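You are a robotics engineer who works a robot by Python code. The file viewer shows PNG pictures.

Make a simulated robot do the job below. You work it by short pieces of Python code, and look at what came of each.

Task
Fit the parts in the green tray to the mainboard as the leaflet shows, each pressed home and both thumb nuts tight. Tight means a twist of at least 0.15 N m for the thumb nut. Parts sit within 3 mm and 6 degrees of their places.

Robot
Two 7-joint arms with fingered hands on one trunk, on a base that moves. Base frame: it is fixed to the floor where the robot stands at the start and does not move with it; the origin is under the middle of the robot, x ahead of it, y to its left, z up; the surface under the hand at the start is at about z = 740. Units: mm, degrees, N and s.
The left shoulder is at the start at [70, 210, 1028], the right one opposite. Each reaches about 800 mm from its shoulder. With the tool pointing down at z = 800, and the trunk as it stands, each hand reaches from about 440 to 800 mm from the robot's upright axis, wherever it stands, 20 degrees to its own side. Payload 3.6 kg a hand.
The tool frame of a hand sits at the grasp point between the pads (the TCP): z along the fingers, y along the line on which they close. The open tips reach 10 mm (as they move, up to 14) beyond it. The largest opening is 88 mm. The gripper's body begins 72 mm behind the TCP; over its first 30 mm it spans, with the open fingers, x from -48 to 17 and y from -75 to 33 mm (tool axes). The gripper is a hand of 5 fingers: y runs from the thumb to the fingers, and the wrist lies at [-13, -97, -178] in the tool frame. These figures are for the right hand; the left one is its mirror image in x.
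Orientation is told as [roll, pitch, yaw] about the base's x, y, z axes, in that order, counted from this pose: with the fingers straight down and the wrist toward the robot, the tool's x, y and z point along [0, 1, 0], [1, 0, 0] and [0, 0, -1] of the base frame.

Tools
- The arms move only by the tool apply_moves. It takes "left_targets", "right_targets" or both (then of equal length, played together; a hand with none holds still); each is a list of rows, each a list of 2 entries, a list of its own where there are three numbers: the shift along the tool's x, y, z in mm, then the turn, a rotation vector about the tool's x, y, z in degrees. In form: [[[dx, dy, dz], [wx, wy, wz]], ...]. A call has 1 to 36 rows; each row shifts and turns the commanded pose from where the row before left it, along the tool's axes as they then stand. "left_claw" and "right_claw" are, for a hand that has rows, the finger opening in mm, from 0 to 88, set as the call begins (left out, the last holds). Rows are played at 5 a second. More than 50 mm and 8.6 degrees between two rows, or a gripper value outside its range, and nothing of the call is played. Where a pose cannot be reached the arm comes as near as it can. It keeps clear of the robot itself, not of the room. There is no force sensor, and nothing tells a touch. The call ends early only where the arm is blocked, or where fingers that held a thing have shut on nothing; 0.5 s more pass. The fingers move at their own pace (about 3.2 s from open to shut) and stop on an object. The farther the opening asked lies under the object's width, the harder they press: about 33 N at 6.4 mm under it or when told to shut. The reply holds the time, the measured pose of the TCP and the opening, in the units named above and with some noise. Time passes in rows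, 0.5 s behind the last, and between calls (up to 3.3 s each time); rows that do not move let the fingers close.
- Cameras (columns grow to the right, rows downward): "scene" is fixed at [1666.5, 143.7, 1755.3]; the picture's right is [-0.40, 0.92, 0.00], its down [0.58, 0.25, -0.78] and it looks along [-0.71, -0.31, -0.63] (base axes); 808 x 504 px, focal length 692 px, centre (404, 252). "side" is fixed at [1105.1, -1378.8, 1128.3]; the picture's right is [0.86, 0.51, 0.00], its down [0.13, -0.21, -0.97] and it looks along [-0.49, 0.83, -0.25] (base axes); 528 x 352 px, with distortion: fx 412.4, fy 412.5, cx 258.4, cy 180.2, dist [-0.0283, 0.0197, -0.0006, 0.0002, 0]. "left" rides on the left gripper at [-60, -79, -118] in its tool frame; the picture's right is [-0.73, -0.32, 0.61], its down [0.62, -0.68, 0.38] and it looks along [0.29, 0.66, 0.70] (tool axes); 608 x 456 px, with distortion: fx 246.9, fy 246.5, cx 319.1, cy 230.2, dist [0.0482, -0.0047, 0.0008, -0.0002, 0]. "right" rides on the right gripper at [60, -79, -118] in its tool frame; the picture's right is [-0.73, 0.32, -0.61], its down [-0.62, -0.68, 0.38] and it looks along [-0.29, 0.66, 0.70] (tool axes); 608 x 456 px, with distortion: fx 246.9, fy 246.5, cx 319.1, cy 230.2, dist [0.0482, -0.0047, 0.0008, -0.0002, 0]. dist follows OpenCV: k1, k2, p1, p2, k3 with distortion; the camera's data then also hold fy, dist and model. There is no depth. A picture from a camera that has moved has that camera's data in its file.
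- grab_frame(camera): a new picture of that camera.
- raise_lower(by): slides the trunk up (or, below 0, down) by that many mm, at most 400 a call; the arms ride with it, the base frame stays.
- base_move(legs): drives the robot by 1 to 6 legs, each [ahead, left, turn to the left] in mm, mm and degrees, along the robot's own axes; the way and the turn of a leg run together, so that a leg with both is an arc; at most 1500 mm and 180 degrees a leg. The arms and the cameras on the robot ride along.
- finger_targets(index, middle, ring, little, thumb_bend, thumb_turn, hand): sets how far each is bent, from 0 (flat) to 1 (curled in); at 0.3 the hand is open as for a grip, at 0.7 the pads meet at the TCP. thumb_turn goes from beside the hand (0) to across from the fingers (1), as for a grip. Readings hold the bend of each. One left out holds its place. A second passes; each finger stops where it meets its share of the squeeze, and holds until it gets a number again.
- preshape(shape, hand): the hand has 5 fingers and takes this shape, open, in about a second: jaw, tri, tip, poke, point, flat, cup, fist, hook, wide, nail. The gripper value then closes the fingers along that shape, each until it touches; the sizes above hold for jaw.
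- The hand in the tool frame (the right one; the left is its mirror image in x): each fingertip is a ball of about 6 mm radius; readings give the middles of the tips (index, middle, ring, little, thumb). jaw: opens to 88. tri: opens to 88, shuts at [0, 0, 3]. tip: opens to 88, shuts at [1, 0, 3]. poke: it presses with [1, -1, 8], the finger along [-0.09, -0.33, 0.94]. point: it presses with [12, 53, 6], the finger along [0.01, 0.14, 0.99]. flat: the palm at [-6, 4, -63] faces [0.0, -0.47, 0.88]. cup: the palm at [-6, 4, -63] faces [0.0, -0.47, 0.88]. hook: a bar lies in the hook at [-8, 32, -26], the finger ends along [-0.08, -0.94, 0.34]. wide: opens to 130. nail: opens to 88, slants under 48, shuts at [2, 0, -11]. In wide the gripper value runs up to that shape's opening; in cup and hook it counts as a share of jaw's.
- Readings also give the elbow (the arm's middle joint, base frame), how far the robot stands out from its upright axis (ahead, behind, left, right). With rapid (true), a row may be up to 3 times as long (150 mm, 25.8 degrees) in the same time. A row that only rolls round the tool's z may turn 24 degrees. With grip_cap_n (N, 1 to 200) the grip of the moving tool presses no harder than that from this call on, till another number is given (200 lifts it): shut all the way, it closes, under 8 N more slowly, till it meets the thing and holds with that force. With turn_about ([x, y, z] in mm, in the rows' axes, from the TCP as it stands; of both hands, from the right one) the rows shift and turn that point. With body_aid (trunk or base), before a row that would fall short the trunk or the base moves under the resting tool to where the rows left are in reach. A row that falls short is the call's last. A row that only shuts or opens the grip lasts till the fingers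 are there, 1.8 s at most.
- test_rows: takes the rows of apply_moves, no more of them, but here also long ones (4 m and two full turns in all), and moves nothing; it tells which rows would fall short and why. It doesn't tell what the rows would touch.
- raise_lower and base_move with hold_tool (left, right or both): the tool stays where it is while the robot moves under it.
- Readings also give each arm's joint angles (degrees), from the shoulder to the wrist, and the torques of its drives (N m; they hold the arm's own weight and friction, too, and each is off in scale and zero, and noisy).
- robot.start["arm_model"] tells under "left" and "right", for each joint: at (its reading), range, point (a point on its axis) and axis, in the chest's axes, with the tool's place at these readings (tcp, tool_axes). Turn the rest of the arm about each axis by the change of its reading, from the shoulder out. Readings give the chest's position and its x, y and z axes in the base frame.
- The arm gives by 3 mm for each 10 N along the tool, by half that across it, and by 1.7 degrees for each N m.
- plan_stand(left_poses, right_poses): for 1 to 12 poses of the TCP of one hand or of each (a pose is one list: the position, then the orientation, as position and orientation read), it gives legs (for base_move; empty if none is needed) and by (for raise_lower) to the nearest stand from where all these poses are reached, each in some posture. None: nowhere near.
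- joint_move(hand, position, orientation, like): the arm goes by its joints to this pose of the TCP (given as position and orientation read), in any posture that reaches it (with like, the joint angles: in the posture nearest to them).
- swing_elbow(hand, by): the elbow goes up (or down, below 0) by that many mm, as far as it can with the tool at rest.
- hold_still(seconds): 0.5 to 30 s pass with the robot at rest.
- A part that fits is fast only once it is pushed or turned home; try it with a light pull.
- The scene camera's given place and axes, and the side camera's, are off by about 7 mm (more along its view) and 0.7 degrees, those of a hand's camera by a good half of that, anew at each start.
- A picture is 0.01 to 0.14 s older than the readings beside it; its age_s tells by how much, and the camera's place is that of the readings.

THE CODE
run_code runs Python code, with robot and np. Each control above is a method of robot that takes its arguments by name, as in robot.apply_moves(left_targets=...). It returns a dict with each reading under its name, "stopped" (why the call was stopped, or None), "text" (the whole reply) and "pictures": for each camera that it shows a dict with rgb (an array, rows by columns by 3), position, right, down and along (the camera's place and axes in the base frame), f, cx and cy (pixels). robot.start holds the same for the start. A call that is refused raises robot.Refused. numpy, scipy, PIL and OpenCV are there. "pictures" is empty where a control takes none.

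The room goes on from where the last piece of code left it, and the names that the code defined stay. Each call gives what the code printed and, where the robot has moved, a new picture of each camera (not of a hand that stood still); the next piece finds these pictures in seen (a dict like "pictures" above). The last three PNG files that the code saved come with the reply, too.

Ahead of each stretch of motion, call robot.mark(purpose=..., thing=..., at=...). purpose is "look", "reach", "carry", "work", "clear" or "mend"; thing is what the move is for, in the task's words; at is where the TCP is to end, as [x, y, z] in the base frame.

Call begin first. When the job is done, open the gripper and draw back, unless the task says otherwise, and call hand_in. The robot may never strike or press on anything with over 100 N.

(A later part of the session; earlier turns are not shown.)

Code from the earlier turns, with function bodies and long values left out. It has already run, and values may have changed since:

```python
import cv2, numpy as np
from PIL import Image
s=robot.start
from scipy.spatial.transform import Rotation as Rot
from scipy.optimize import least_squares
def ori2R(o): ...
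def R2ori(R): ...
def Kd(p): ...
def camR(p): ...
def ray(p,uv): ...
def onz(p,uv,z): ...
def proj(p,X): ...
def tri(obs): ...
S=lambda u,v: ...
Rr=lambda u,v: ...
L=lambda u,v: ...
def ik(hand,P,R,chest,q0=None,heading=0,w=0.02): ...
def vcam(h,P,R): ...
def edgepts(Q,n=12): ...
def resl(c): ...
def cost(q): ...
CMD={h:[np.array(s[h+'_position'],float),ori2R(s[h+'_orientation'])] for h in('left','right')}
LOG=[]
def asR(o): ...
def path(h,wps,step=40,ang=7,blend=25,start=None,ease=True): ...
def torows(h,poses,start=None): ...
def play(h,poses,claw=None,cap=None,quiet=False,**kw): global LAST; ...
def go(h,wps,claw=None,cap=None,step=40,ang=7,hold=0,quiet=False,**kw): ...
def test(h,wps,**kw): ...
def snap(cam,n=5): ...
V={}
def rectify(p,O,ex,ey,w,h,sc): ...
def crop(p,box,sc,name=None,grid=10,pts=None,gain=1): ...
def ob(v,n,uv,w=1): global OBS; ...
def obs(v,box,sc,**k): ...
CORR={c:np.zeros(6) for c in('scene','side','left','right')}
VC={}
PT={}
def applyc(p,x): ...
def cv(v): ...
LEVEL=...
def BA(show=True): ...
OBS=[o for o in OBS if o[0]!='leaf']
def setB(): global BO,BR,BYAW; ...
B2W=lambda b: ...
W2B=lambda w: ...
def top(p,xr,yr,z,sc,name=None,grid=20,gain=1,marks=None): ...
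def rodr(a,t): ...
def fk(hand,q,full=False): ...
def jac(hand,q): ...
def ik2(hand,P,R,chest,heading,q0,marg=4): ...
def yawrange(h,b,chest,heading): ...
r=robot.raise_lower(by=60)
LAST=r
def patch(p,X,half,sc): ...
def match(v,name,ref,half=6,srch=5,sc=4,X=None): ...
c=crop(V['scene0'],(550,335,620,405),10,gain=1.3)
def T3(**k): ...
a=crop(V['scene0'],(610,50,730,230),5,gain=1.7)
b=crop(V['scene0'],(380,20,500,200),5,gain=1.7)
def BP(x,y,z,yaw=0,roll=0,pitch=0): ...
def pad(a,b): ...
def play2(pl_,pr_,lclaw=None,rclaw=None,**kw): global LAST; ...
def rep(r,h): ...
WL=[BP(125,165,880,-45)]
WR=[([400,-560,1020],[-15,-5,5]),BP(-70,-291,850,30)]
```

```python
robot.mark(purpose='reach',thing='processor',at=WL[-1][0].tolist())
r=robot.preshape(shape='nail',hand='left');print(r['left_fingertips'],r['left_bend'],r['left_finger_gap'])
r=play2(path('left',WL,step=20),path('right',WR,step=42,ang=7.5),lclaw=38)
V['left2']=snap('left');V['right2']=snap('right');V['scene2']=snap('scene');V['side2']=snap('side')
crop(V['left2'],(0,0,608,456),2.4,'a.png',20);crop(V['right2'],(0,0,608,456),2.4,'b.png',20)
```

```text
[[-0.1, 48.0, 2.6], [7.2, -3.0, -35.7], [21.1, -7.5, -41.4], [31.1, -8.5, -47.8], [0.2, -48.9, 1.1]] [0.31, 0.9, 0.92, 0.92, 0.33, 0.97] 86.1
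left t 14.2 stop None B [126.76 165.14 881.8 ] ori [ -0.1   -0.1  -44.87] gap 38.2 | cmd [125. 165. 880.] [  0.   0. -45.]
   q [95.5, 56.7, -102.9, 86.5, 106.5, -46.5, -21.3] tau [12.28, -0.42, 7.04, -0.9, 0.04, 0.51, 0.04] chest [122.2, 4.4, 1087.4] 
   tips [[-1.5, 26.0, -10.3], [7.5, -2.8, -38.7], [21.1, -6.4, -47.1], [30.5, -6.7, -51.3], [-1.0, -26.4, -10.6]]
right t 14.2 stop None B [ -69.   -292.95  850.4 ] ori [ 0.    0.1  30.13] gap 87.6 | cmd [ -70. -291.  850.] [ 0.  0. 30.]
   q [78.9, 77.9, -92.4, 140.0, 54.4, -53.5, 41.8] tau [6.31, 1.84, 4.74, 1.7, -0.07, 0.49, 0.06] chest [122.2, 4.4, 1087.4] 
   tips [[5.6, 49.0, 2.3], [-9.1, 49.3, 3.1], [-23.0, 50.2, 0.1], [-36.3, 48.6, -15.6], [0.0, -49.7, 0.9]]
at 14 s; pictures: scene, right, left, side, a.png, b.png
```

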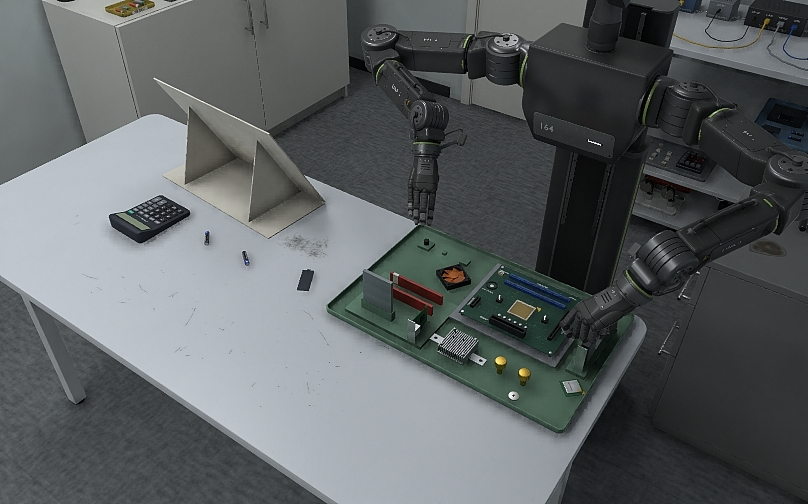

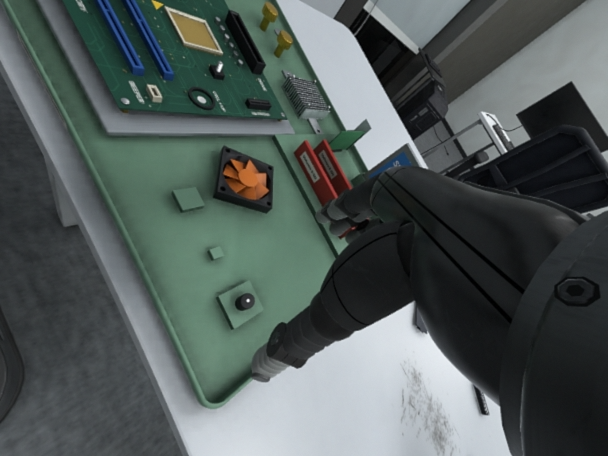

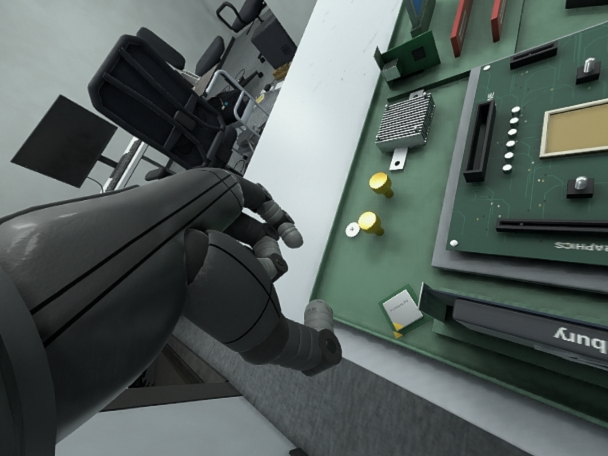

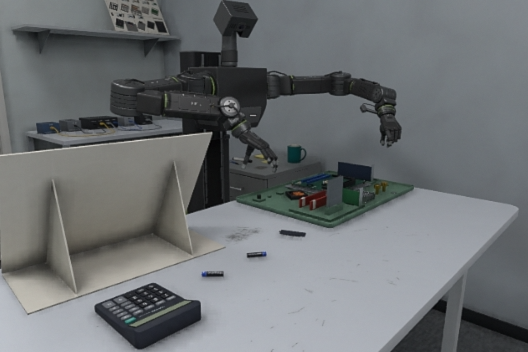

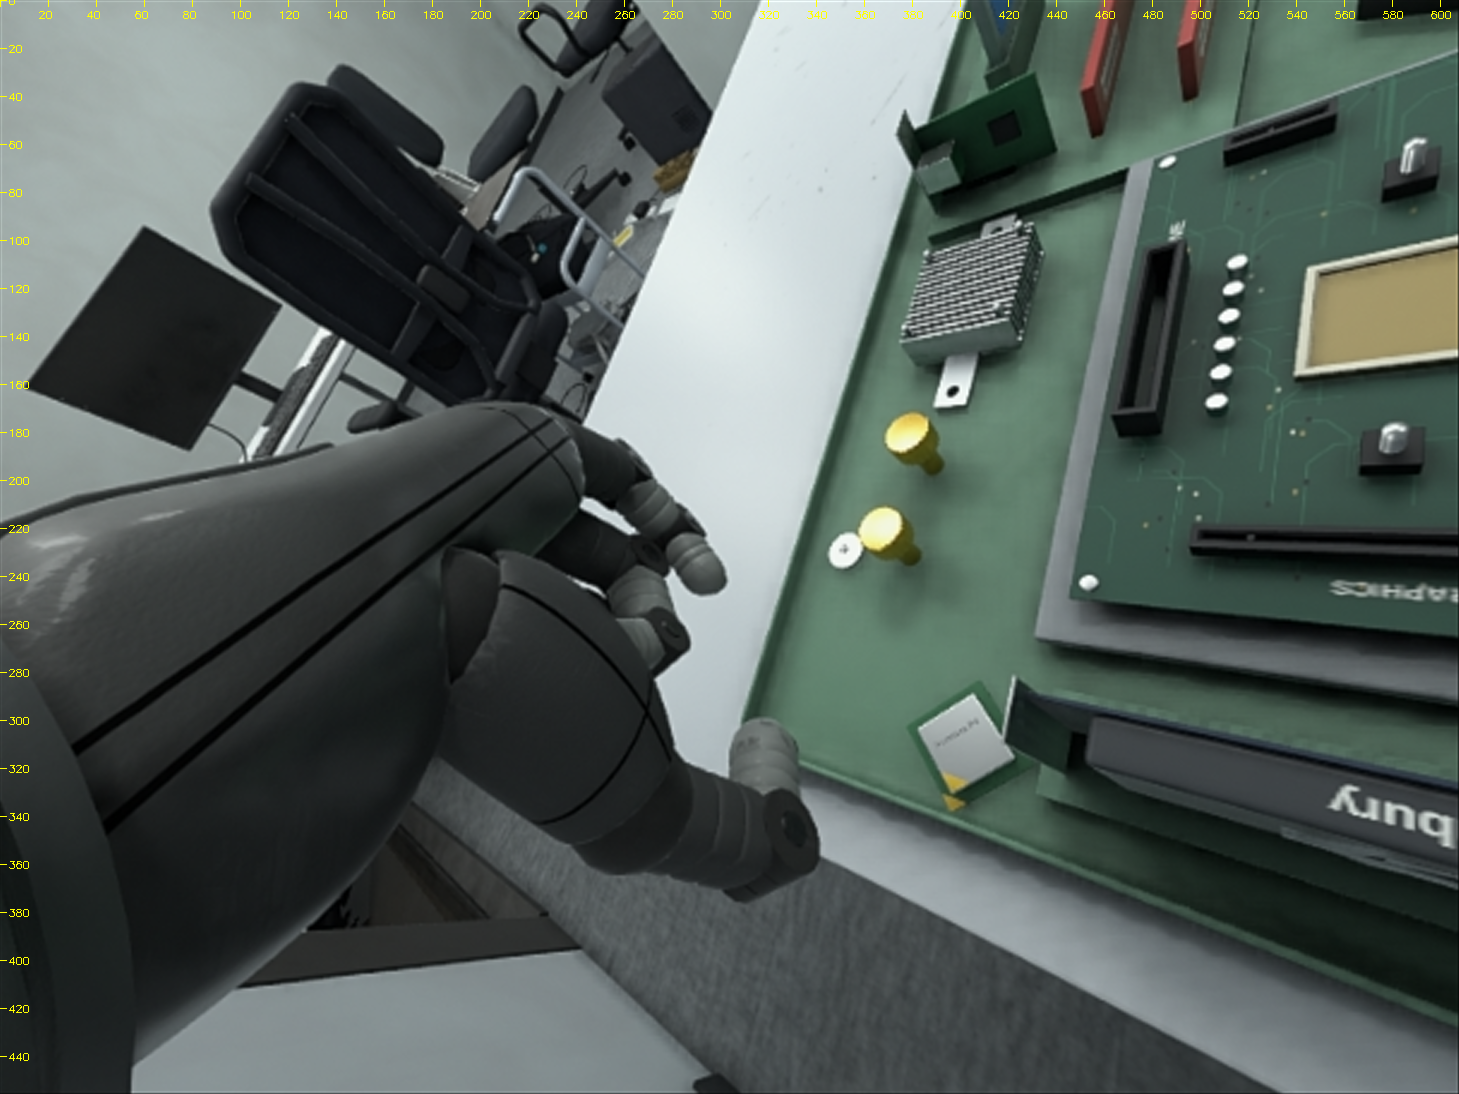

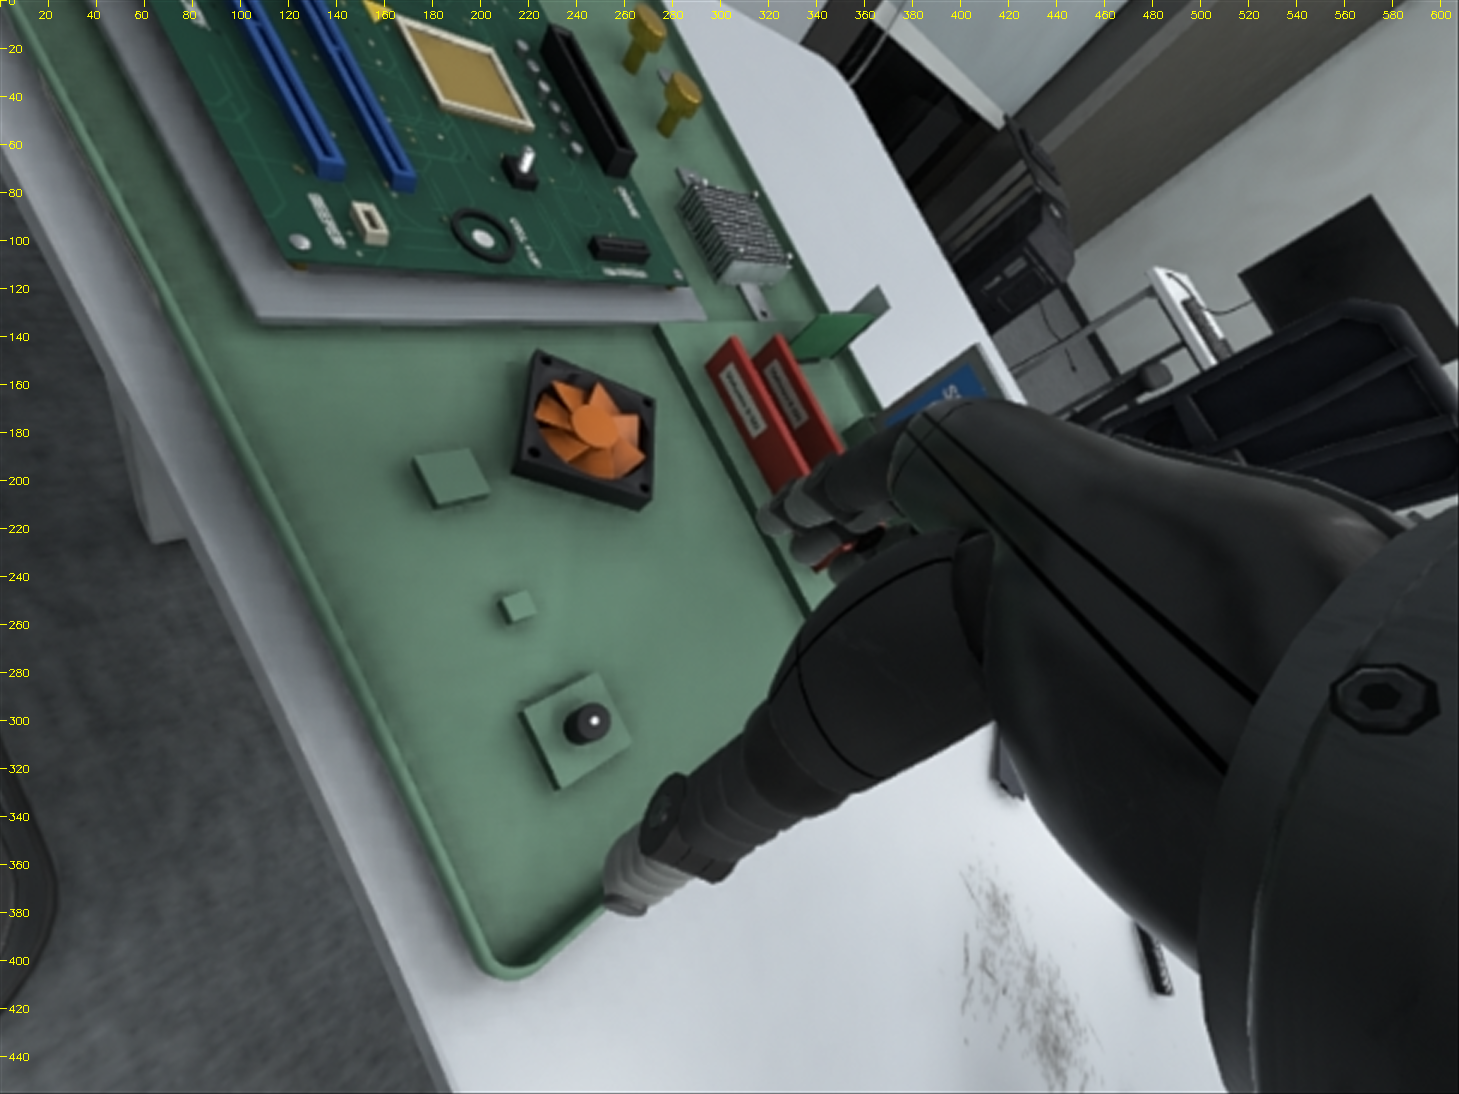

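```python
MOVED=set(['nutL','nutR'])
def auto(v,thr=.88,srch=5,verbose=True):
    out=[]
    for k in list(PT):
        if k in MOVED or k.startswith('lf'):continue
        refs=[o[0] for o in OBS if o[1]==k and o[0]!=v and V[o[0]]['cam'] in('left','right')]
        if not refs:continue
        d=lambda w:(cv(w)['position']-PT[k])/np.linalg.norm(cv(w)['position']-PT[k])
        ref=max(refs,key=lambda w:d(w)@d(v))
        m=match(v,k,ref,half=4 if k[0]=='c' and k[1].isdigit() or k=='beep' else 6,srch=srch)
        if m and m[1]>thr:ob(v,k,m[0],.5 if k.startswith('sk') else 1);out.append((k,m[2].round(1).tolist()))
    if verbose:print(v,out)
auto('left2');auto('right2')
obs('left2',(0,0),2.4,coin=(845,550),nutR=(908,432,.6),nutL=(881,526,.6))
obs('right2',(0,0),2.4,beep=(594.5,720.5))
BA(False);setB()
for k in PT:print(k,W2B(PT[k]))
zb=PT['cellc'][2]-1
a=top('left2',(-100,100),(-115,115),zb,4.5);b=top('right2',(-100,100),(-115,115),zb,4.5);c=top('left0',(-100,100),(-115,115),zb,4.5);d=top('right0',(-100,100),(-115,115),zb,4.5)
Image.fromarray(np.hstack([a,b])).save('a.png');Image.fromarray(np.hstack([c,d])).save('b.png')
```

```text
left2 [('scFR', [2.3, 0.9]), ('scFL', [2.9, 1.2]), ('skFR', [2.4, 0.8]), ('skFL', [2.5, 0.8]), ('hsL', [2.6, 1.1]), ('c1', [2.4, 0.9]), ('c2', [2.6, 0.8]), ('c3', [2.6, 0.9]), ('c4', [2.5, 1.2]), ('c5', [2.4, 1.1]), ('c6', [2.4, 1.0])]
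right2 [('scFR', [0.2, -2.1]), ('scNR', [0.2, -0.6]), ('skNR', [0.6, -1.5]), ('skFR', [0.6, -1.6]), ('skFL', [0.7, -1.0]), ('hsR', [-0.2, -2.5]), ('c1', [0.1, -1.9]), ('c2', [-0.5, -2.4]), ('c3', [0.1, -2.3]), ('c4', [0.1, -2.2]), ('c5', [-0.1, -2.5]), ('c6', [0.5, -1.5]), ('cellc', [0.2, -1.5]), ('beep', [0.6, -1.7])]
scene [ 0.62 -3.59  6.43  0.03  1.32  0.11]
side [ 0.87  1.   11.11  0.36  0.22  0.04]
left [ 3.37  0.09  9.54 -0.31  0.04 -0.57]
right [ 3.01  0.52  2.92 -0.41  0.46  0.11]
leaf2 [ 0.13  0.16 -0.03 -0.06  0.02  0.02] rms 0.04 []
left0 [ 0.02 -0.11 -0.21  0.    0.06 -0.06] rms 0.11 []
left1 [ 0.02  0.18  0.31 -0.05 -0.06  0.03] rms 0.1 []
left2 [ 0.04 -0.07  0.01  0.01  0.   -0.03] rms 0.12 []
right0 [ 0.16 -0.02 -0.31 -0.08 -0.    0.  ] rms 0.17 []
right2 [-0.21 -0.12  0.4   0.1   0.03 -0.01] rms 0.2 []
scene0 None rms 0.21 []
side0 None rms 0.15 []
[595.89 -11.4    0.  ] -12.545578333934213
scFR [ 86.18 -98.91 764.29]
scFL [ 85.79  99.05 764.33]
scNR [-86.32 -98.56 764.33]
scNL [-85.65  98.42 764.32]
skNL [ -7.21  21.44 767.4 ]
skNR [ -6.73 -22.36 767.31]
skFR [ 36.86 -22.09 767.42]
skFL [ 36.61  22.   767.38]
nutR [168.89  34.83 775.56]
nutL [169.08  84.01 775.55]
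hsR [ 167.54 -111.11  747.65]
hsL [168.34  -6.9  747.67]
c1 [ 55.82 -29.81 768.99]
c2 [ 55.89 -17.75 768.99]
c3 [ 55.74  -5.78 769.  ]
c4 [ 55.78   6.14 769.02]
c5 [ 55.91  17.95 768.95]
c6 [ 55.7   30.19 768.97]
cellc [-18.93 -87.97 763.97]
coin [206.21  85.51 746.69]
beep [ -70.41 -290.57  761.97]
lfTN [  78.98 -607.62 1005.62]
lfBN [ -69.49 -595.81  744.94]
lfTF [   44.91 -1026.78  1006.1 ]
lfbase [ 121.26 -612.38  741.14]
at 14 s; pictures: none, as the robot has not moved
```

```python
# nominal mount (mirror-symmetric), averaged from replies
MTs={h:[] for h in CMD}
for h,r_,_ in LOG+[('left',s,0),('right',s,0)]:
    if h in r_['pictures']:
        R=ori2R(r_[h+'_orientation']);p=r_['pictures'][h];MTs[h].append((R.T@(p['position']-r_[h+'_position']),R.T@camR(p)))
for h in MTs:
    for a,b in MTs[h]:print(h,a,Rot.from_matrix(b).as_euler('xyz',degrees=True))
print(V['left2']['position'],r['pictures']['left']['position'],seen['left']['position'])
def orth(C):
    U,_,Vt=np.linalg.svd(C);return U@Vt
MT={'left':(np.array([-60,-79,-118.]),orth(sum(b for a,b in MTs['left']))),'right':(np.array([60,-79,-118.]),orth(sum(b for a,b in MTs['right'])))}
def toolcam(h,rgb=None):
    c=vcam(h,[0,0,0],np.eye(3));c=applyc(c,CORR[h])
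    if rgb is not None:c['rgb']=rgb
    return c
def ball(p,X,rad):
    d=np.array(X)-p['position'];d/=np.linalg.norm(d);a=np.cross(d,[0,0,1]);a/=np.linalg.norm(a);b=np.cross(d,a)
    t=np.linspace(0,2*np.pi,33)[:,None];return proj(p,X+rad*(a*np.cos(t)+b*np.sin(t)))
tc=toolcam('left',V['left2']['rgb'])
a=crop(tc,(260,200,360,380),6,pts=[ball(tc,np.array(t),6) for t in np.array(r['left_fingertips'])[[0,4]]],gain=1.5)
tc=toolcam('left',V['left0']['rgb'])
b=crop(tc,(270,200,380,400),5.4,pts=[ball(tc,np.array(t),6) for t in np.array(s['left_fingertips'])[[0,1,4]]],gain=1.5)
tc=toolcam('right',V['right0']['rgb'])
c=crop(tc,(240,200,360,400),5.4,pts=[ball(tc,np.array(t),6) for t in np.array(s['right_fingertips'])[[0,1,4]]],gain=1.5)
Image.fromarray(np.hstack([a,b,c])).save('c.png')
```

```text
left [ -59.24  -78.7  -117.46] [  28.78  -37.48 -156.12]
right [  59.7   -78.2  -116.46] [ 28.91  37.44 156.06]
Traceback (most recent call last):
  File "code22", line 9, in <module>
    print(V['left2']['position'],r['pictures']['left']['position'],seen['left']['position'])
                                 ~~~~~~~~~~~~~^^^^^^^^
KeyError: 'left'
at 14 s; pictures: none, as the robot has not moved
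```

View /workdir/runs/start0/a.png

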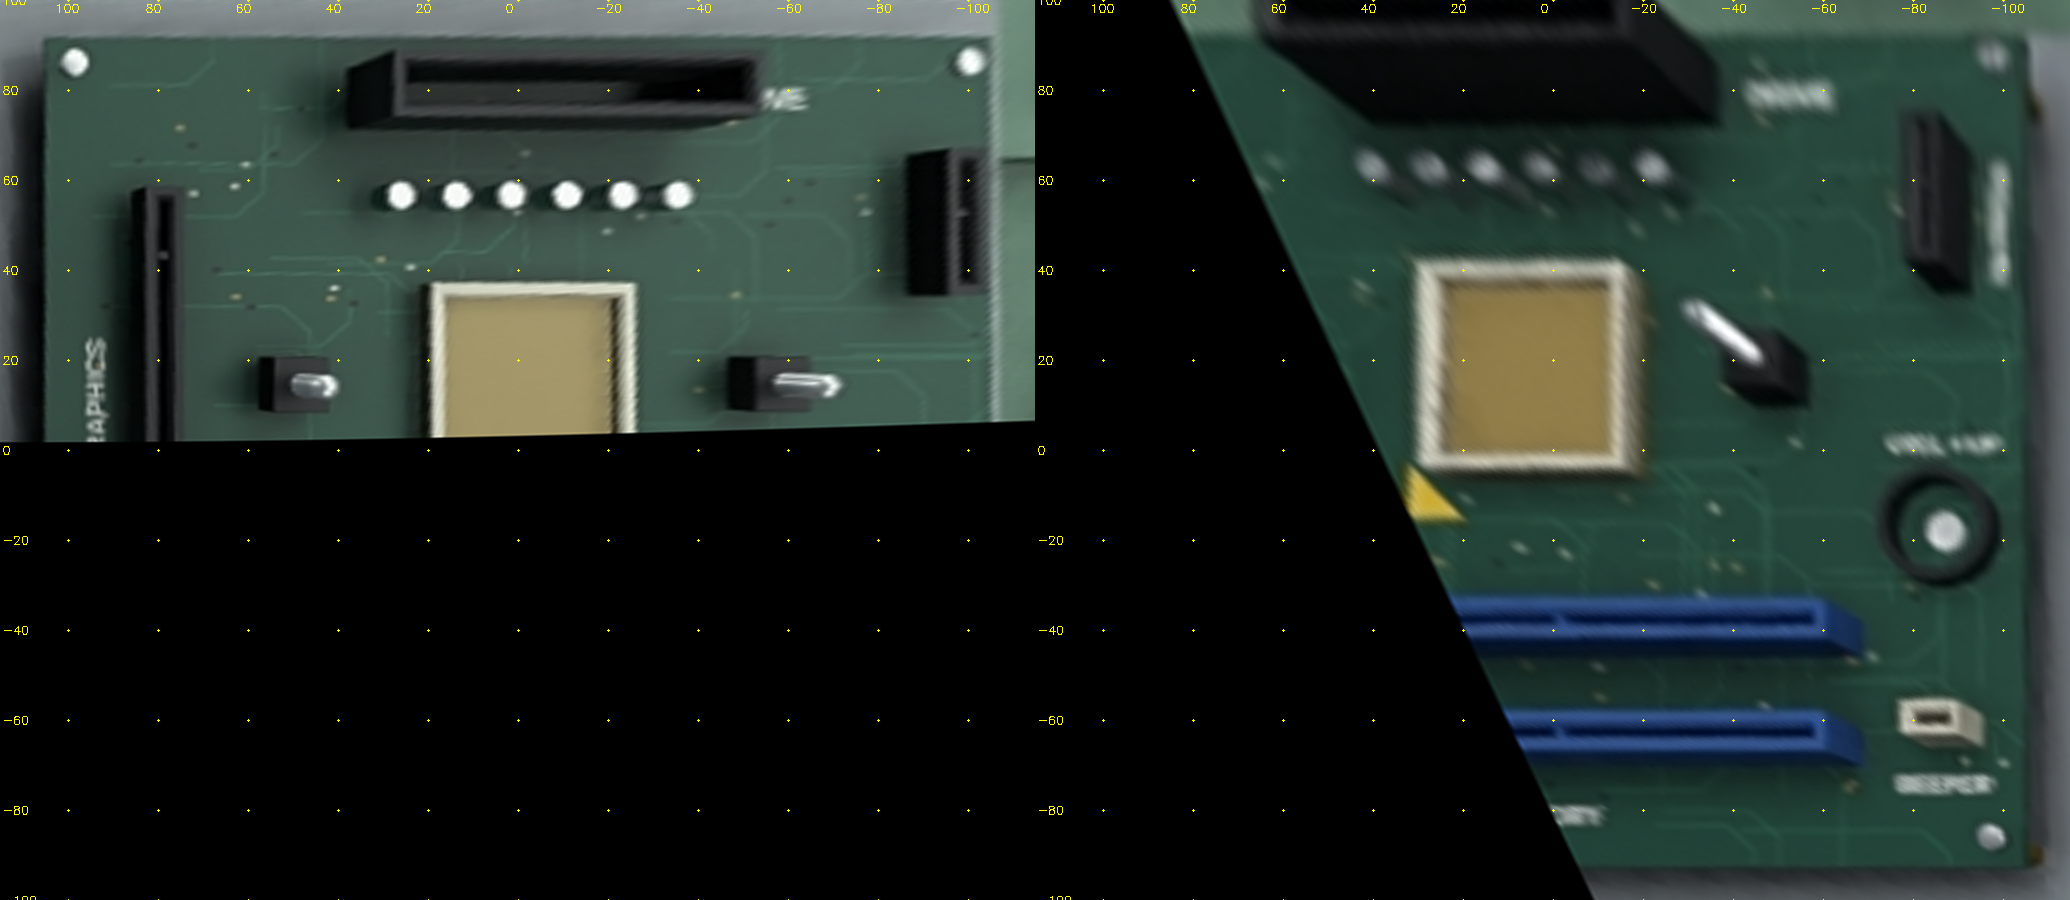

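```python
print(r['pictures'].keys())
for h in CMD:
    R=ori2R(r[h+'_orientation']);p=V[h+'2'];MTs[h].append((R.T@(p['position']-r[h+'_position']),R.T@camR(p)));print(MTs[h][-1][0],Rot.from_matrix(MTs[h][-1][1]).as_euler('xyz',degrees=True))
print([robot.grab_frame(camera='left')['pictures']['left']['position'] for i in range(3)],V['left2']['position'])
def orth(C):
    U,_,Vt=np.linalg.svd(C);return U@Vt
MT={'left':(np.array([-60,-79,-118.]),orth(sum(b for a,b in MTs['left']))),'right':(np.array([60,-79,-118.]),orth(sum(b for a,b in MTs['right'])))}
def toolcam(h,rgb=None):
    c=vcam(h,[0,0,0],np.eye(3));c=applyc(c,CORR[h])
    if rgb is not None:c['rgb']=rgb
    return c
def ball(p,X,rad):
    d=np.array(X)-p['position'];d/=np.linalg.norm(d);a=np.cross(d,[0,0,1]);a/=np.linalg.norm(a);b=np.cross(d,a)
    t=np.linspace(0,2*np.pi,33)[:,None];return proj(p,X+rad*(a*np.cos(t)+b*np.sin(t)))
tc=toolcam('left',V['left2']['rgb'])
a=crop(tc,(260,200,360,400),4.5,pts=[ball(tc,np.array(t),6) for t in np.array(r['left_fingertips'])[[0,4]]],gain=1.5)
tc=toolcam('left',V['left0']['rgb'])
b=crop(tc,(270,200,380,400),4.5,pts=[ball(tc,np.array(t),6) for t in np.array(s['left_fingertips'])[[0,1,4]]],gain=1.5)
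tc=toolcam('right',V['right0']['rgb'])
c=crop(tc,(240,200,360,400),4.5,pts=[ball(tc,np.array(t),6) for t in np.array(s['right_fingertips'])[[0,1,4]]],gain=1.5)
Image.fromarray(np.hstack([a,b,c])).save('c.png')
```

```text
dict_keys([])
[ -59.14  -82.12 -116.94] [  28.93  -37.27 -155.99]
[  59.77  -78.81 -117.36] [ 28.66  37.44 156.11]
[array([659.2, 162.1, 998.7]), array([659.2, 162.1, 998.7]), array([659.2, 162.1, 998.7])] [659.2 162.1 998.7]
at 14 s; pictures: c.png
```

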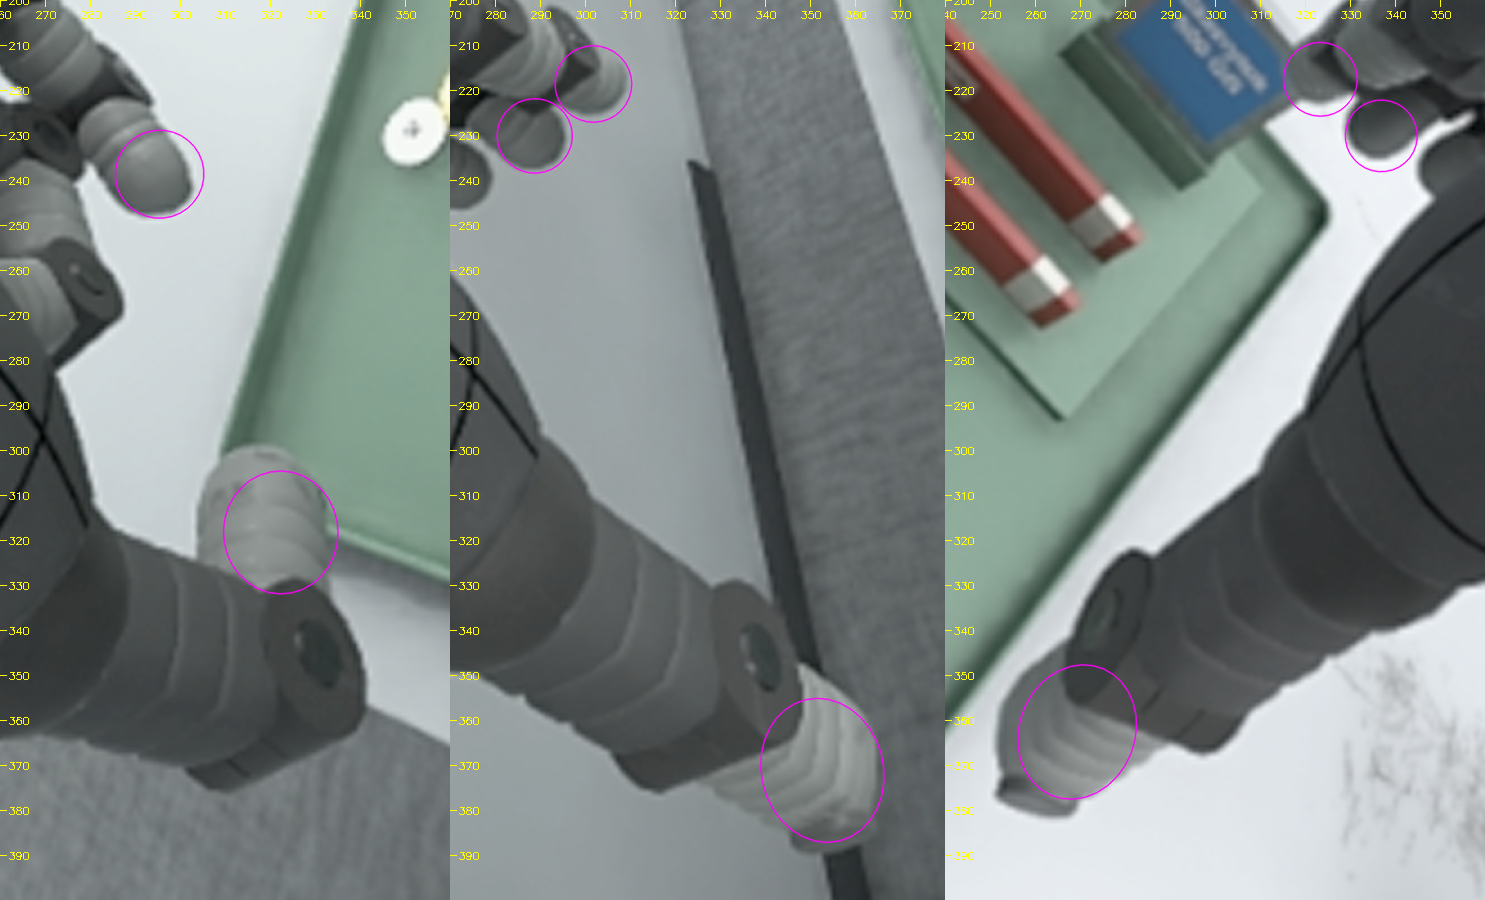

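```python
TIPOBS=[('left',[-1.5,26,-10.3],(293.3,238.7),1.),('left',[-1,-26.4,-10.6],(318,314.4),2.),('left',[-4.7,49.4,1.9],(301.6,218.2),1.),('left',[8.8,49.9,2.4],(288,230),1.),('right',[5.6,49,2.3],(323.1,215.1),1.),('right',[-9.1,49.3,3.1],(336.7,227.6),1.)]
def addpt(k,v,b):
    PT[k]=B2W(b);ob(v,k,proj(cv(v),PT[k]))
FL=[]
for i,(x,y) in enumerate([(61,62),(35,41),(41.5,27),(50,-23),(34.5,-48.5),(54.5,-77),(15,94),(78.5,-59),(71,74)]):addpt('f%d'%i,'left2',[x,y,zb]);FL.append('f%d'%i)
for i,(x,y) in enumerate([(-11,27),(1.5,-80),(1.5,-96),(-74.5,-80),(-74.5,-95),(-22,2),(-26,-38),(78.5,-47)]):addpt('g%d'%i,'right0',[x,y,zb]);FL.append('g%d'%i)
for i,(x,y) in enumerate([(-82,68),(-82,10),(-82,-10),(-3,94)]):addpt('h%d'%i,'left0',[x,y,zb]);FL.append('h%d'%i)
LEVEL.append(FL)
for k in FL:
    ref=[o[0] for o in OBS if o[1]==k][0];got=[]
    for v in('left0','left1','left2','right0','right2'):
        if v==ref:continue
        m=match(v,k,ref,half=5,srch=3)
        if m and m[1]>.8:ob(v,k,m[0],.8);got.append((v,m[2].round(1).tolist()))
    print(k,got)
def BA(show=False):
    from collections import Counter
    cnt=Counter(o[1] for o in OBS);names=[k for k in cnt if cnt[k]>1];O=[o for o in OBS if o[1] in names]
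    views=sorted({o[0] for o in O});hv=[v for v in views if V[v]['cam'] in('left','right')];cams=list(CORR)
    X0=[tri([(cv(o[0]),o[2]) for o in O if o[1]==k])[0] for k in names]
    byv={v:([names.index(o[1]) for o in O if o[0]==v],np.array([o[2] for o in O if o[0]==v]),np.array([o[3] for o in O if o[0]==v])) for v in views}
    def un(x):
        for i,c in enumerate(cams):CORR[c]=x[6*i:6*i+6]
        for i,v in enumerate(hv):VC[v]=x[24+6*i:30+6*i]
        return x[24+6*len(hv):].reshape(-1,3)
    def f(x):
        X=un(x);r=[]
        for v in views:
            i,uv,w=byv[v];r.append(((proj(cv(v),X[i])-uv)*w[:,None]/.25).ravel())
        for c in cams:r.append(CORR[c]/(np.array([4,4,8,.45,.45,.45]) if c in('left','right') else np.array([6,6,12,.8,.8,.8])))
        for v in hv:r.append(VC[v]/np.array([.4,.4,.4,.08,.08,.08]))
        for h,t,uv,sg in TIPOBS:r.append((proj(toolcam(h),t)-uv)/sg)
        for g in LEVEL:
            z=np.array([X[names.index(k)][2] for k in g if k in names]);r.append((z-z.mean())/.1)
        return np.concatenate(r)
    x0=np.concatenate([CORR[c] for c in cams]+[VC.get(v,np.zeros(6)) for v in hv]+X0)
    r=least_squares(f,x0,loss='soft_l1',f_scale=2,max_nfev=30);X=un(r.x)
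    for k,x in zip(names,X):PT[k]=x
    for c in cams:print(c,CORR[c])
    for v in views:
        i,uv,w=byv[v];e=proj(cv(v),X[i])-uv;print(v,VC.get(v),'rms',np.sqrt((e**2).mean()).round(2),[(names[j],a.round(1).tolist()) for j,a in zip(i,e) if abs(a).max()>.8])
    print('tips',[(proj(toolcam(h),t)-uv).round(1).tolist() for h,t,uv,sg in TIPOBS])
BA();setB();zb=PT['f0'][2];print('board z',zb)
def tcp(v,corr=True):
    p=V[v];h=p['cam']
    if corr:p=applyc(p,VC.get(v,np.zeros(6)))
    R=orth(camR(p))@MT[h][1].T;return p['position']-R@MT[h][0],R
def ptcp(v):
    for c in(False,True):
        P,R=tcp(v,c);print(v,'vis' if c else 'raw',W2B(P),R2ori(R)-[0,0,BYAW],'minus cmd',(P-CMD[V[v]['cam']][0])@BR)
ptcp('left2');ptcp('right2')
a=crop(V['left2'],(370,275,440,345),10);b=crop(V['right0'],(30,0,100,70),10)
Image.fromarray(np.hstack([a,b])).save('a.png')
```

```text
f0 [('left0', [0.1, 0.1]), ('left1', [0.1, 0.3]), ('right0', [0.0, 0.5])]
f1 [('left0', [-0.4, 0.3]), ('left1', [-0.3, 0.3]), ('right0', [-0.0, 0.6])]
f2 [('left0', [-0.2, 0.3]), ('left1', [-0.1, 0.7])]
f3 []
f4 [('left0', [0.2, 0.2]), ('left1', [-0.1, 0.2]), ('right0', [-0.1, 0.3]), ('right2', [0.4, 1.0])]
f5 [('left0', [0.0, 0.2]), ('left1', [0.1, -0.0]), ('right0', [-0.2, 0.0])]
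f6 [('left0', [0.1, 0.1]), ('left1', [-0.2, 0.4])]
f7 [('left0', [0.2, 0.9]), ('left1', [-0.1, 0.8]), ('right0', [-0.0, 1.2]), ('right2', [0.8, 1.8])]
f8 [('left0', [-0.6, 0.0]), ('left1', [-0.4, 0.5]), ('right0', [-0.0, 0.3])]
g0 [('left0', [0.2, -0.6]), ('left1', [-0.1, -0.3])]
g1 [('right2', [0.6, 0.5])]
g2 [('right2', [0.4, 0.3])]
g3 [('right2', [0.3, 0.6])]
g4 [('right2', [0.2, 0.5])]
g5 [('left0', [0.1, -0.5]), ('left1', [-0.2, -0.3]), ('right2', [0.3, 0.7])]
g6 [('left0', [0.4, -0.3]), ('right2', [0.3, 0.7])]
g7 [('left0', [0.1, -0.5]), ('left1', [-0.2, -0.2]), ('right2', [0.8, 0.5])]
h0 []
h1 []
h2 [('right2', [-0.2, 1.6])]
h3 [('left1', [-0.2, 0.4])]
scene [ 1.35 -3.86  5.09 -0.01  1.24  0.1 ]
side [1.64 1.18 9.32 0.3  0.17 0.02]
left [ 4.38  0.24  9.82 -0.33  0.   -0.64]
right [ 2.98  2.29  4.22 -0.32  0.48  0.06]
leaf2 [ 0.07  0.14  0.01 -0.04  0.    0.01] rms 0.03 []
left0 [-0.   -0.06 -0.52  0.01  0.09 -0.02] rms 0.12 []
left1 [ 0.07  0.18  0.39 -0.02 -0.04  0.03] rms 0.1 []
left2 [-0.02 -0.14  0.2  -0.   -0.02 -0.02] rms 0.12 []
right0 [ 0.19 -0.12 -0.41 -0.05 -0.02  0.03] rms 0.15 []
right2 [-0.36 -0.17  0.41  0.12  0.02 -0.03] rms 0.17 []
scene0 None rms 0.21 []
side0 None rms 0.14 []
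tips [[0.6, -0.5], [2.2, 3.3], [-1.1, -0.0], [-0.5, -0.3], [0.2, 0.3], [0.2, 0.5]]
[595.8  -12.15   0.  ] -12.467870526992723
board z 762.0049009813501
left2 raw [122.4  169.84 880.62] [ -0.22  -0.11 -45.04] minus cmd [-0.02  2.57  0.62]
left2 vis [122.59 169.68 880.57] [ -0.22  -0.13 -45.02] minus cmd [0.17 2.42 0.57]
right2 raw [ -71.96 -290.92  849.68] [-0.04  0.19 29.96] minus cmd [ 1.14 -2.41 -0.32]
right2 vis [ -71.68 -290.33  849.35] [-0.04  0.11 30.05] minus cmd [ 1.42 -1.81 -0.65]
at 14 s; pictures: a.png
```

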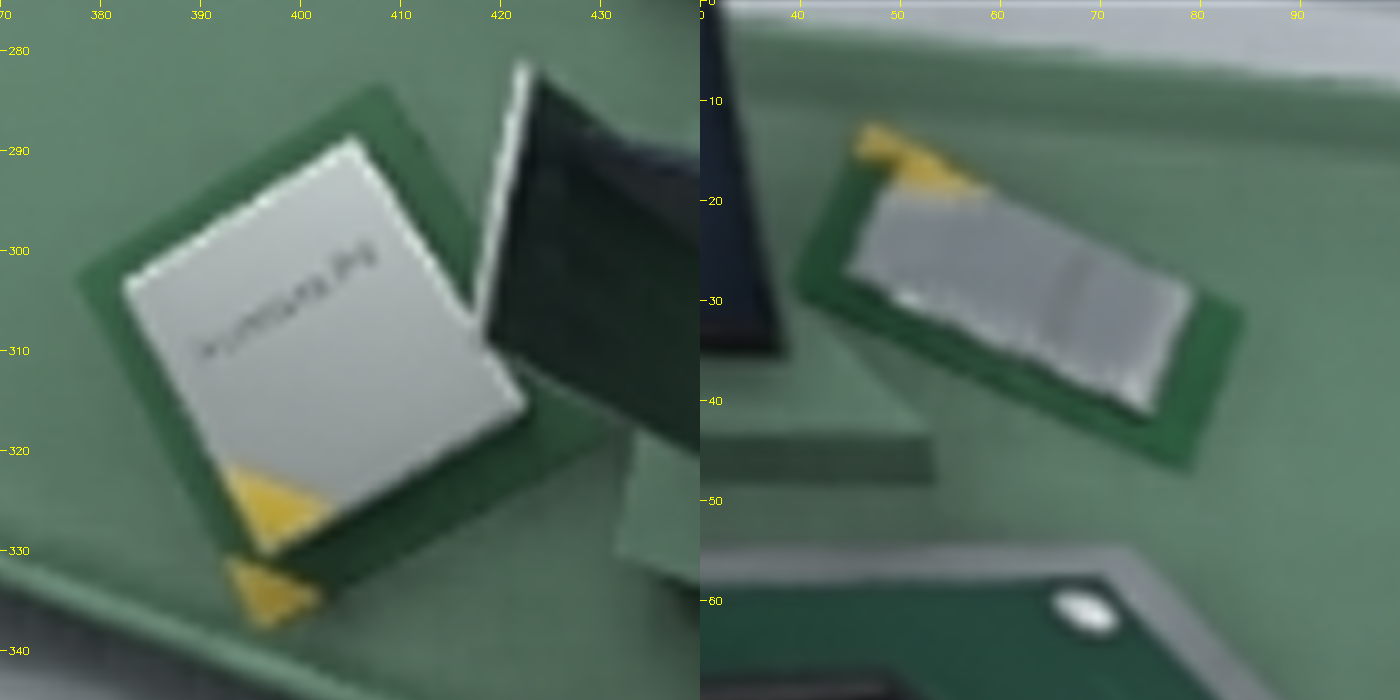

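```python
print('ihs F',T3(left2=(382.1,303.4),left1=(387.3,328),left0=(390.6,215.1),scene0=(566.7,392.8),right0=(79.8,28.9)))
print('ihs R',T3(left2=(405.2,288.4),left1=(401.9,333.1),left0=(403.7,218.2),scene0=(561.5,381.4),right0=(75.3,39.5)))
print('ihs N',T3(left2=(422.8,315.6),left1=(398.6,349.6),scene0=(576.3,379.2)))
print('sub F',T3(left2=(377.3,302.6),left1=(386.3,325),left0=(390.3,213.6),right0=(84.6,31)))
print('sub R',T3(left2=(408,283.3),left1=(404.8,331.6),scene0=(558.4,380.5)))
def Z(v,uv,z):return W2B(onz(cv(v),uv,z))
for z in(747.5,748):
    q=np.array([Z('left2',u,z) for u in[(382.1,303.4),(405.2,288.4),(422.8,315.6),(396.8,330.6)]]);print(q,q.mean(0),np.degrees(np.arctan2(*(q[0]-q[2])[[1,0]])),np.degrees(np.arctan2(*(q[3]-q[1])[[1,0]])))
print('bracket',T3(left2=(417.5,307),left1=(387.6,358.7),left0=(385.8,224.8),scene0=(587,349.2)),T3(left2=(422.4,281),left1=(397.2,352.9),left0=(395,220),scene0=(577.6,344.7)))
for k in('coin','hsL','skFL','lfbase','beep'):print(k,W2B(PT[k]))
```

```text
ihs F (array([145.06, 164.48, 746.66]), np.float64(0.5))
ihs R (array([125.17, 144.69, 747.14]), np.float64(1.4))
ihs N (array([104.63, 165.1 , 746.51]), np.float64(0.1))
sub F (array([151.26, 164.72, 743.58]), np.float64(0.2))
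sub R (array([124.69, 138.69, 743.76]), np.float64(0.3))
[[144.07 164.57 747.5 ]
 [124.5  144.88 747.5 ]
 [104.4  165.12 747.5 ]
 [124.3  184.63 747.5 ]] [124.32 164.8  747.5 ] -0.7914774104164165 90.28762159409176
[[143.83 164.6  748.  ]
 [124.3  144.95 748.  ]
 [104.24 165.15 748.  ]
 [124.1  184.62 748.  ]] [124.12 164.83 748.  ] -0.7914774104164715 90.28762159409185
bracket (array([ 87.06, 165.3 , 814.03]), np.float64(0.9)) (array([ 87.09, 147.3 , 814.45]), np.float64(0.4))
coin [206.51  85.7  745.37]
hsL [168.55  -6.93 746.33]
skFL [ 36.65  22.01 765.89]
lfbase [ 121.5  -613.08  740.23]
beep [ -70.44 -290.81  760.63]
at 14 s; pictures: none, as the robot has not moved
```

```python
NV=[3]
def sync(v):
    CMD[V[v]['cam']]=list(tcp(v,False))
def localize(v,thr=.88,srch=3,pri=1):
    VC[v]=np.zeros(6);auto(v,thr,srch,False)
    O=[o for o in OBS if o[0]==v and o[1] in PT and o[1] not in('f3','h0','h1')]
    if len(O)<3:print(v,'few points',len(O));return
    X=np.array([PT[o[1]] for o in O]);uv=np.array([o[2] for o in O]);w=np.array([o[3] for o in O])
    def f(x):
        VC[v]=x;return np.r_[((proj(cv(v),X)-uv)*w[:,None]/.3).ravel(),x/np.array([.5,.5,.5,.08,.08,.08])/pri]
    r=least_squares(f,np.zeros(6),loss='soft_l1',f_scale=1.5);VC[v]=r.x
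    print(v,'n',len(O),'rms',np.sqrt(((proj(cv(v),X)-uv)**2).mean()).round(2),'corr',r.x)
def look(h,n=4,loc=True,dosync=False):
    v=h+str(NV[0]);NV[0]+=1;V[v]=snap(h,n)
    if h in CMD:
        V[v]['tips']=LAST[h+'_fingertips']
        if loc:localize(v)
        ptcp(v)
        if dosync:sync(v)
    return v
def around(v,b,half=50,sc=6,name=None,pts=None,gain=1.3,hv=None):
    p=cv(v);u=proj(p,B2W(b)).round();hv=hv or half;box=(u[0]-half,u[1]-hv,u[0]+half,u[1]+hv);print(v,'box',box[:2],'scale',sc)
    return crop(p,box,sc,name,10,None if pts is None else [proj(p,B2W(q)) for q in pts],gain)
MOVED|={'f3','h0','h1','h2'}
sync('left2');sync('right2')
W=[BP(125.7,165.7,790,-45),BP(125.7,165.7,752,-45)]
robot.mark(purpose='reach',thing='processor',at=B2W([125.7,165.7,740]).tolist())
r=go('left',W,claw=34,step=[25,12])
v=look('left');sv=look('scene')
around(v,[125,165,750],60,8,'a.png');around(sv,[110,165,790],60,8,'b.png')
```

```text
left t 16.2 stop None B [125.39 162.86 753.6 ] ori [  0.2    0.1  -45.03] gap 33.9 | cmd [125.7 165.7 752. ] [  0.   0. -45.]
   q [82.2, 50.9, -107.0, 78.4, 108.2, -31.7, -29.2] tau [12.31, 1.09, 6.64, -0.81, 0.08, 0.54, -0.01] chest [122.5, 4.4, 1086.1] 
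   tips [[-0.7, 23.0, -12.0], [7.2, -3.0, -40.3], [21.1, -6.4, -47.1], [30.9, -7.0, -52.4], [-0.8, -23.6, -11.6]]
left3 n 6 rms 0.18 corr [ 0.14  1.31 -1.09  0.01  0.03  0.04]
left3 raw [126.32 163.28 752.44] [  0.14  -0.07 -44.99] minus cmd [ 0.62 -2.42  0.44]
left3 vis [125.4  164.7  752.59] [  0.14  -0.05 -45.04] minus cmd [-0.3  -1.    0.59]
left3 box (np.float64(258.0), np.float64(220.0)) scale 8
scene4 box (np.float64(519.0), np.float64(305.0)) scale 8
at 16 s; pictures: scene, left, side, a.png, b.png
```

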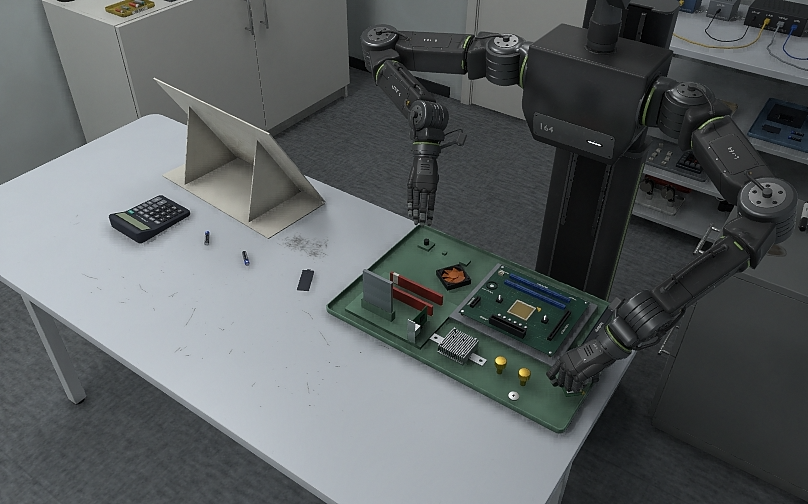

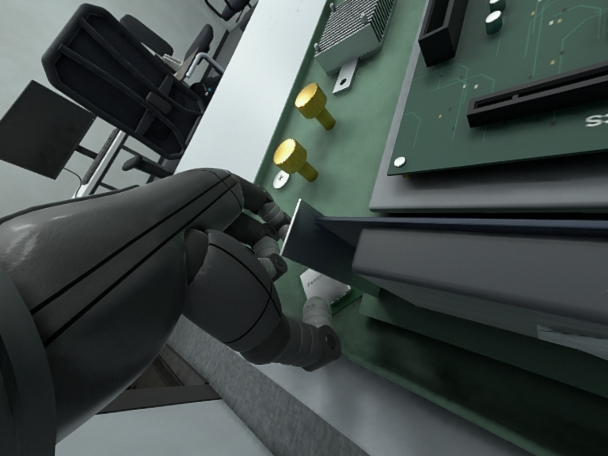

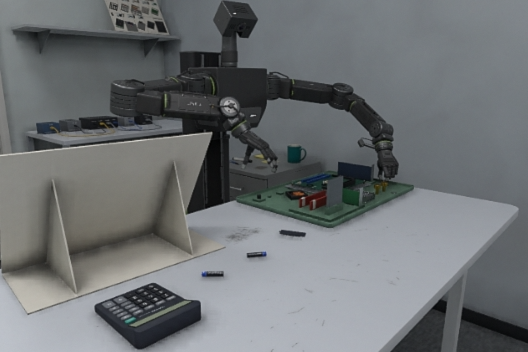

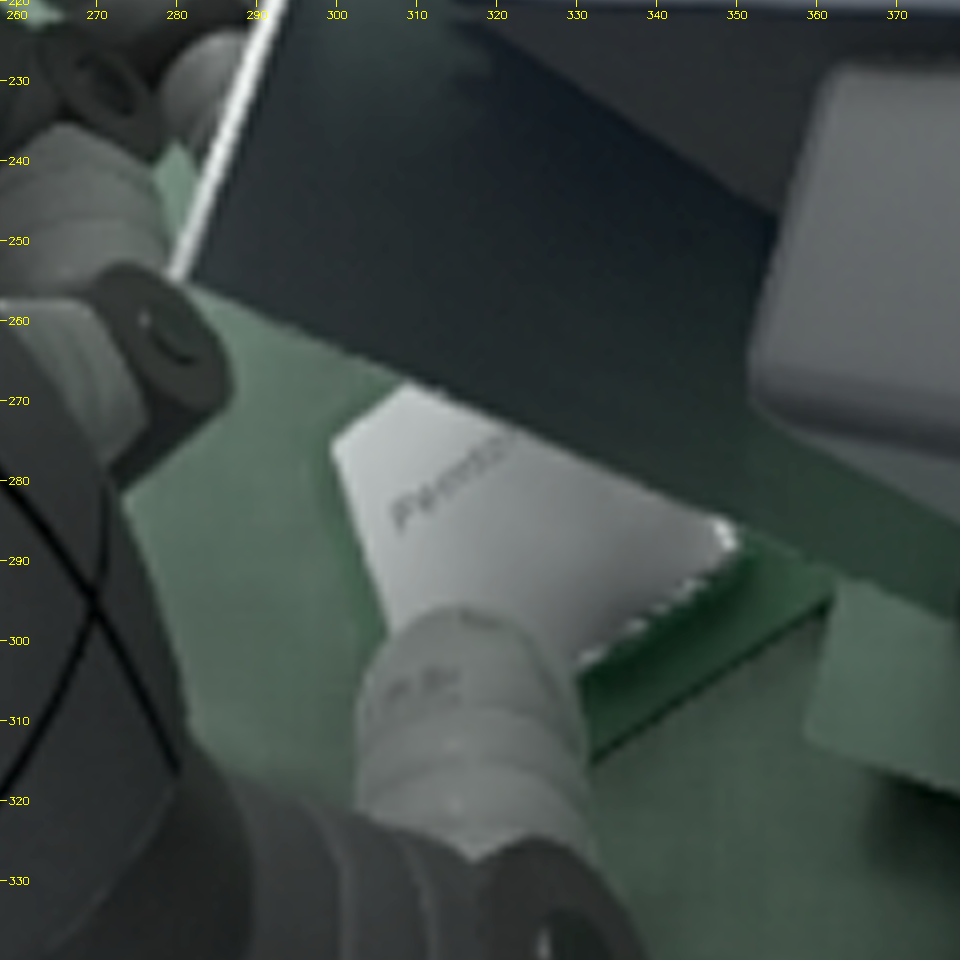

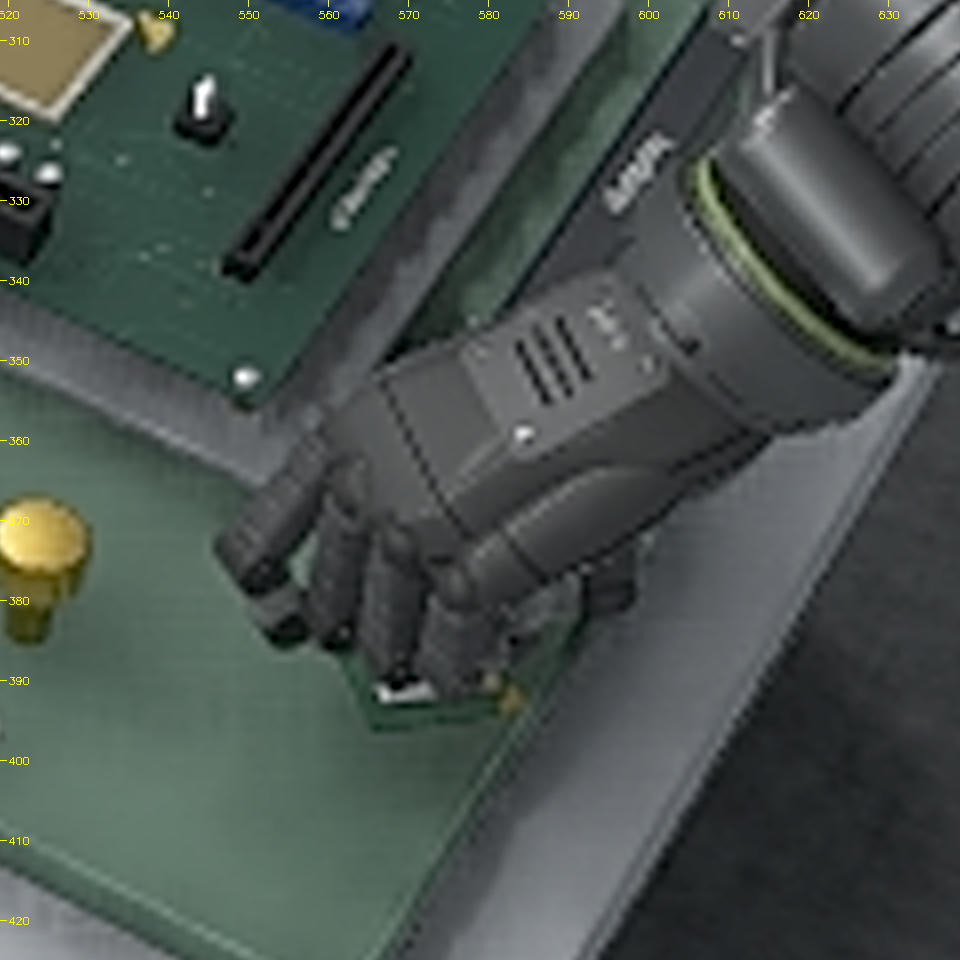

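```python
F=Z(v,(299.3,275.8),746.6);N=Z(v,(350.6,287.6),746.6);print(F,N,(F+N)/2)
def sync(v):
    CMD[V[v]['cam']]=list(tcp(v,True))
sync(v)
c=(F+N)/2
assert np.hypot(c[0]-124.8,c[1]-164.8)<1
r=go('left',[BP(c[0]+.7,c[1]+.4,738.2,-45.2)],step=4)
v=look('left')
around(v,[125,165,746],60,8,'a.png',pts=[F,N])
```

```text
[144.48 164.98 746.6 ] [104.87 164.27 746.6 ] [124.67 164.62 746.6 ]
left t 17.4 stop None B [124.86 162.03 746.5 ] ori [  0.2    0.5  -44.83] gap 34.2 | cmd [125.37 165.02 738.2 ] [  0.    0.  -45.2]
   q [81.0, 49.9, -106.6, 76.9, 108.1, -31.6, -29.8] tau [6.22, 1.59, 1.23, -1.27, -0.49, -0.28, -0.08] chest [119.8, 3.4, 1086.8] 
   tips [[-0.7, 23.0, -12.0], [7.2, -3.0, -40.3], [21.1, -6.4, -47.1], [30.9, -7.0, -52.4], [-0.8, -23.6, -11.6]]
left5 n 4 rms 0.14 corr [ 0.01  1.74 -0.2   0.01 -0.01  0.04]
left5 raw [125.9  162.11 746.21] [  0.28   0.35 -44.9 ] minus cmd [ 0.52 -2.92  8.01]
left5 vis [125.72 163.74 745.73] [  0.31   0.35 -44.93] minus cmd [ 0.34 -1.28  7.53]
left5 box (np.float64(255.0), np.float64(221.0)) scale 8
at 17 s; pictures: scene, left, side, a.png
```

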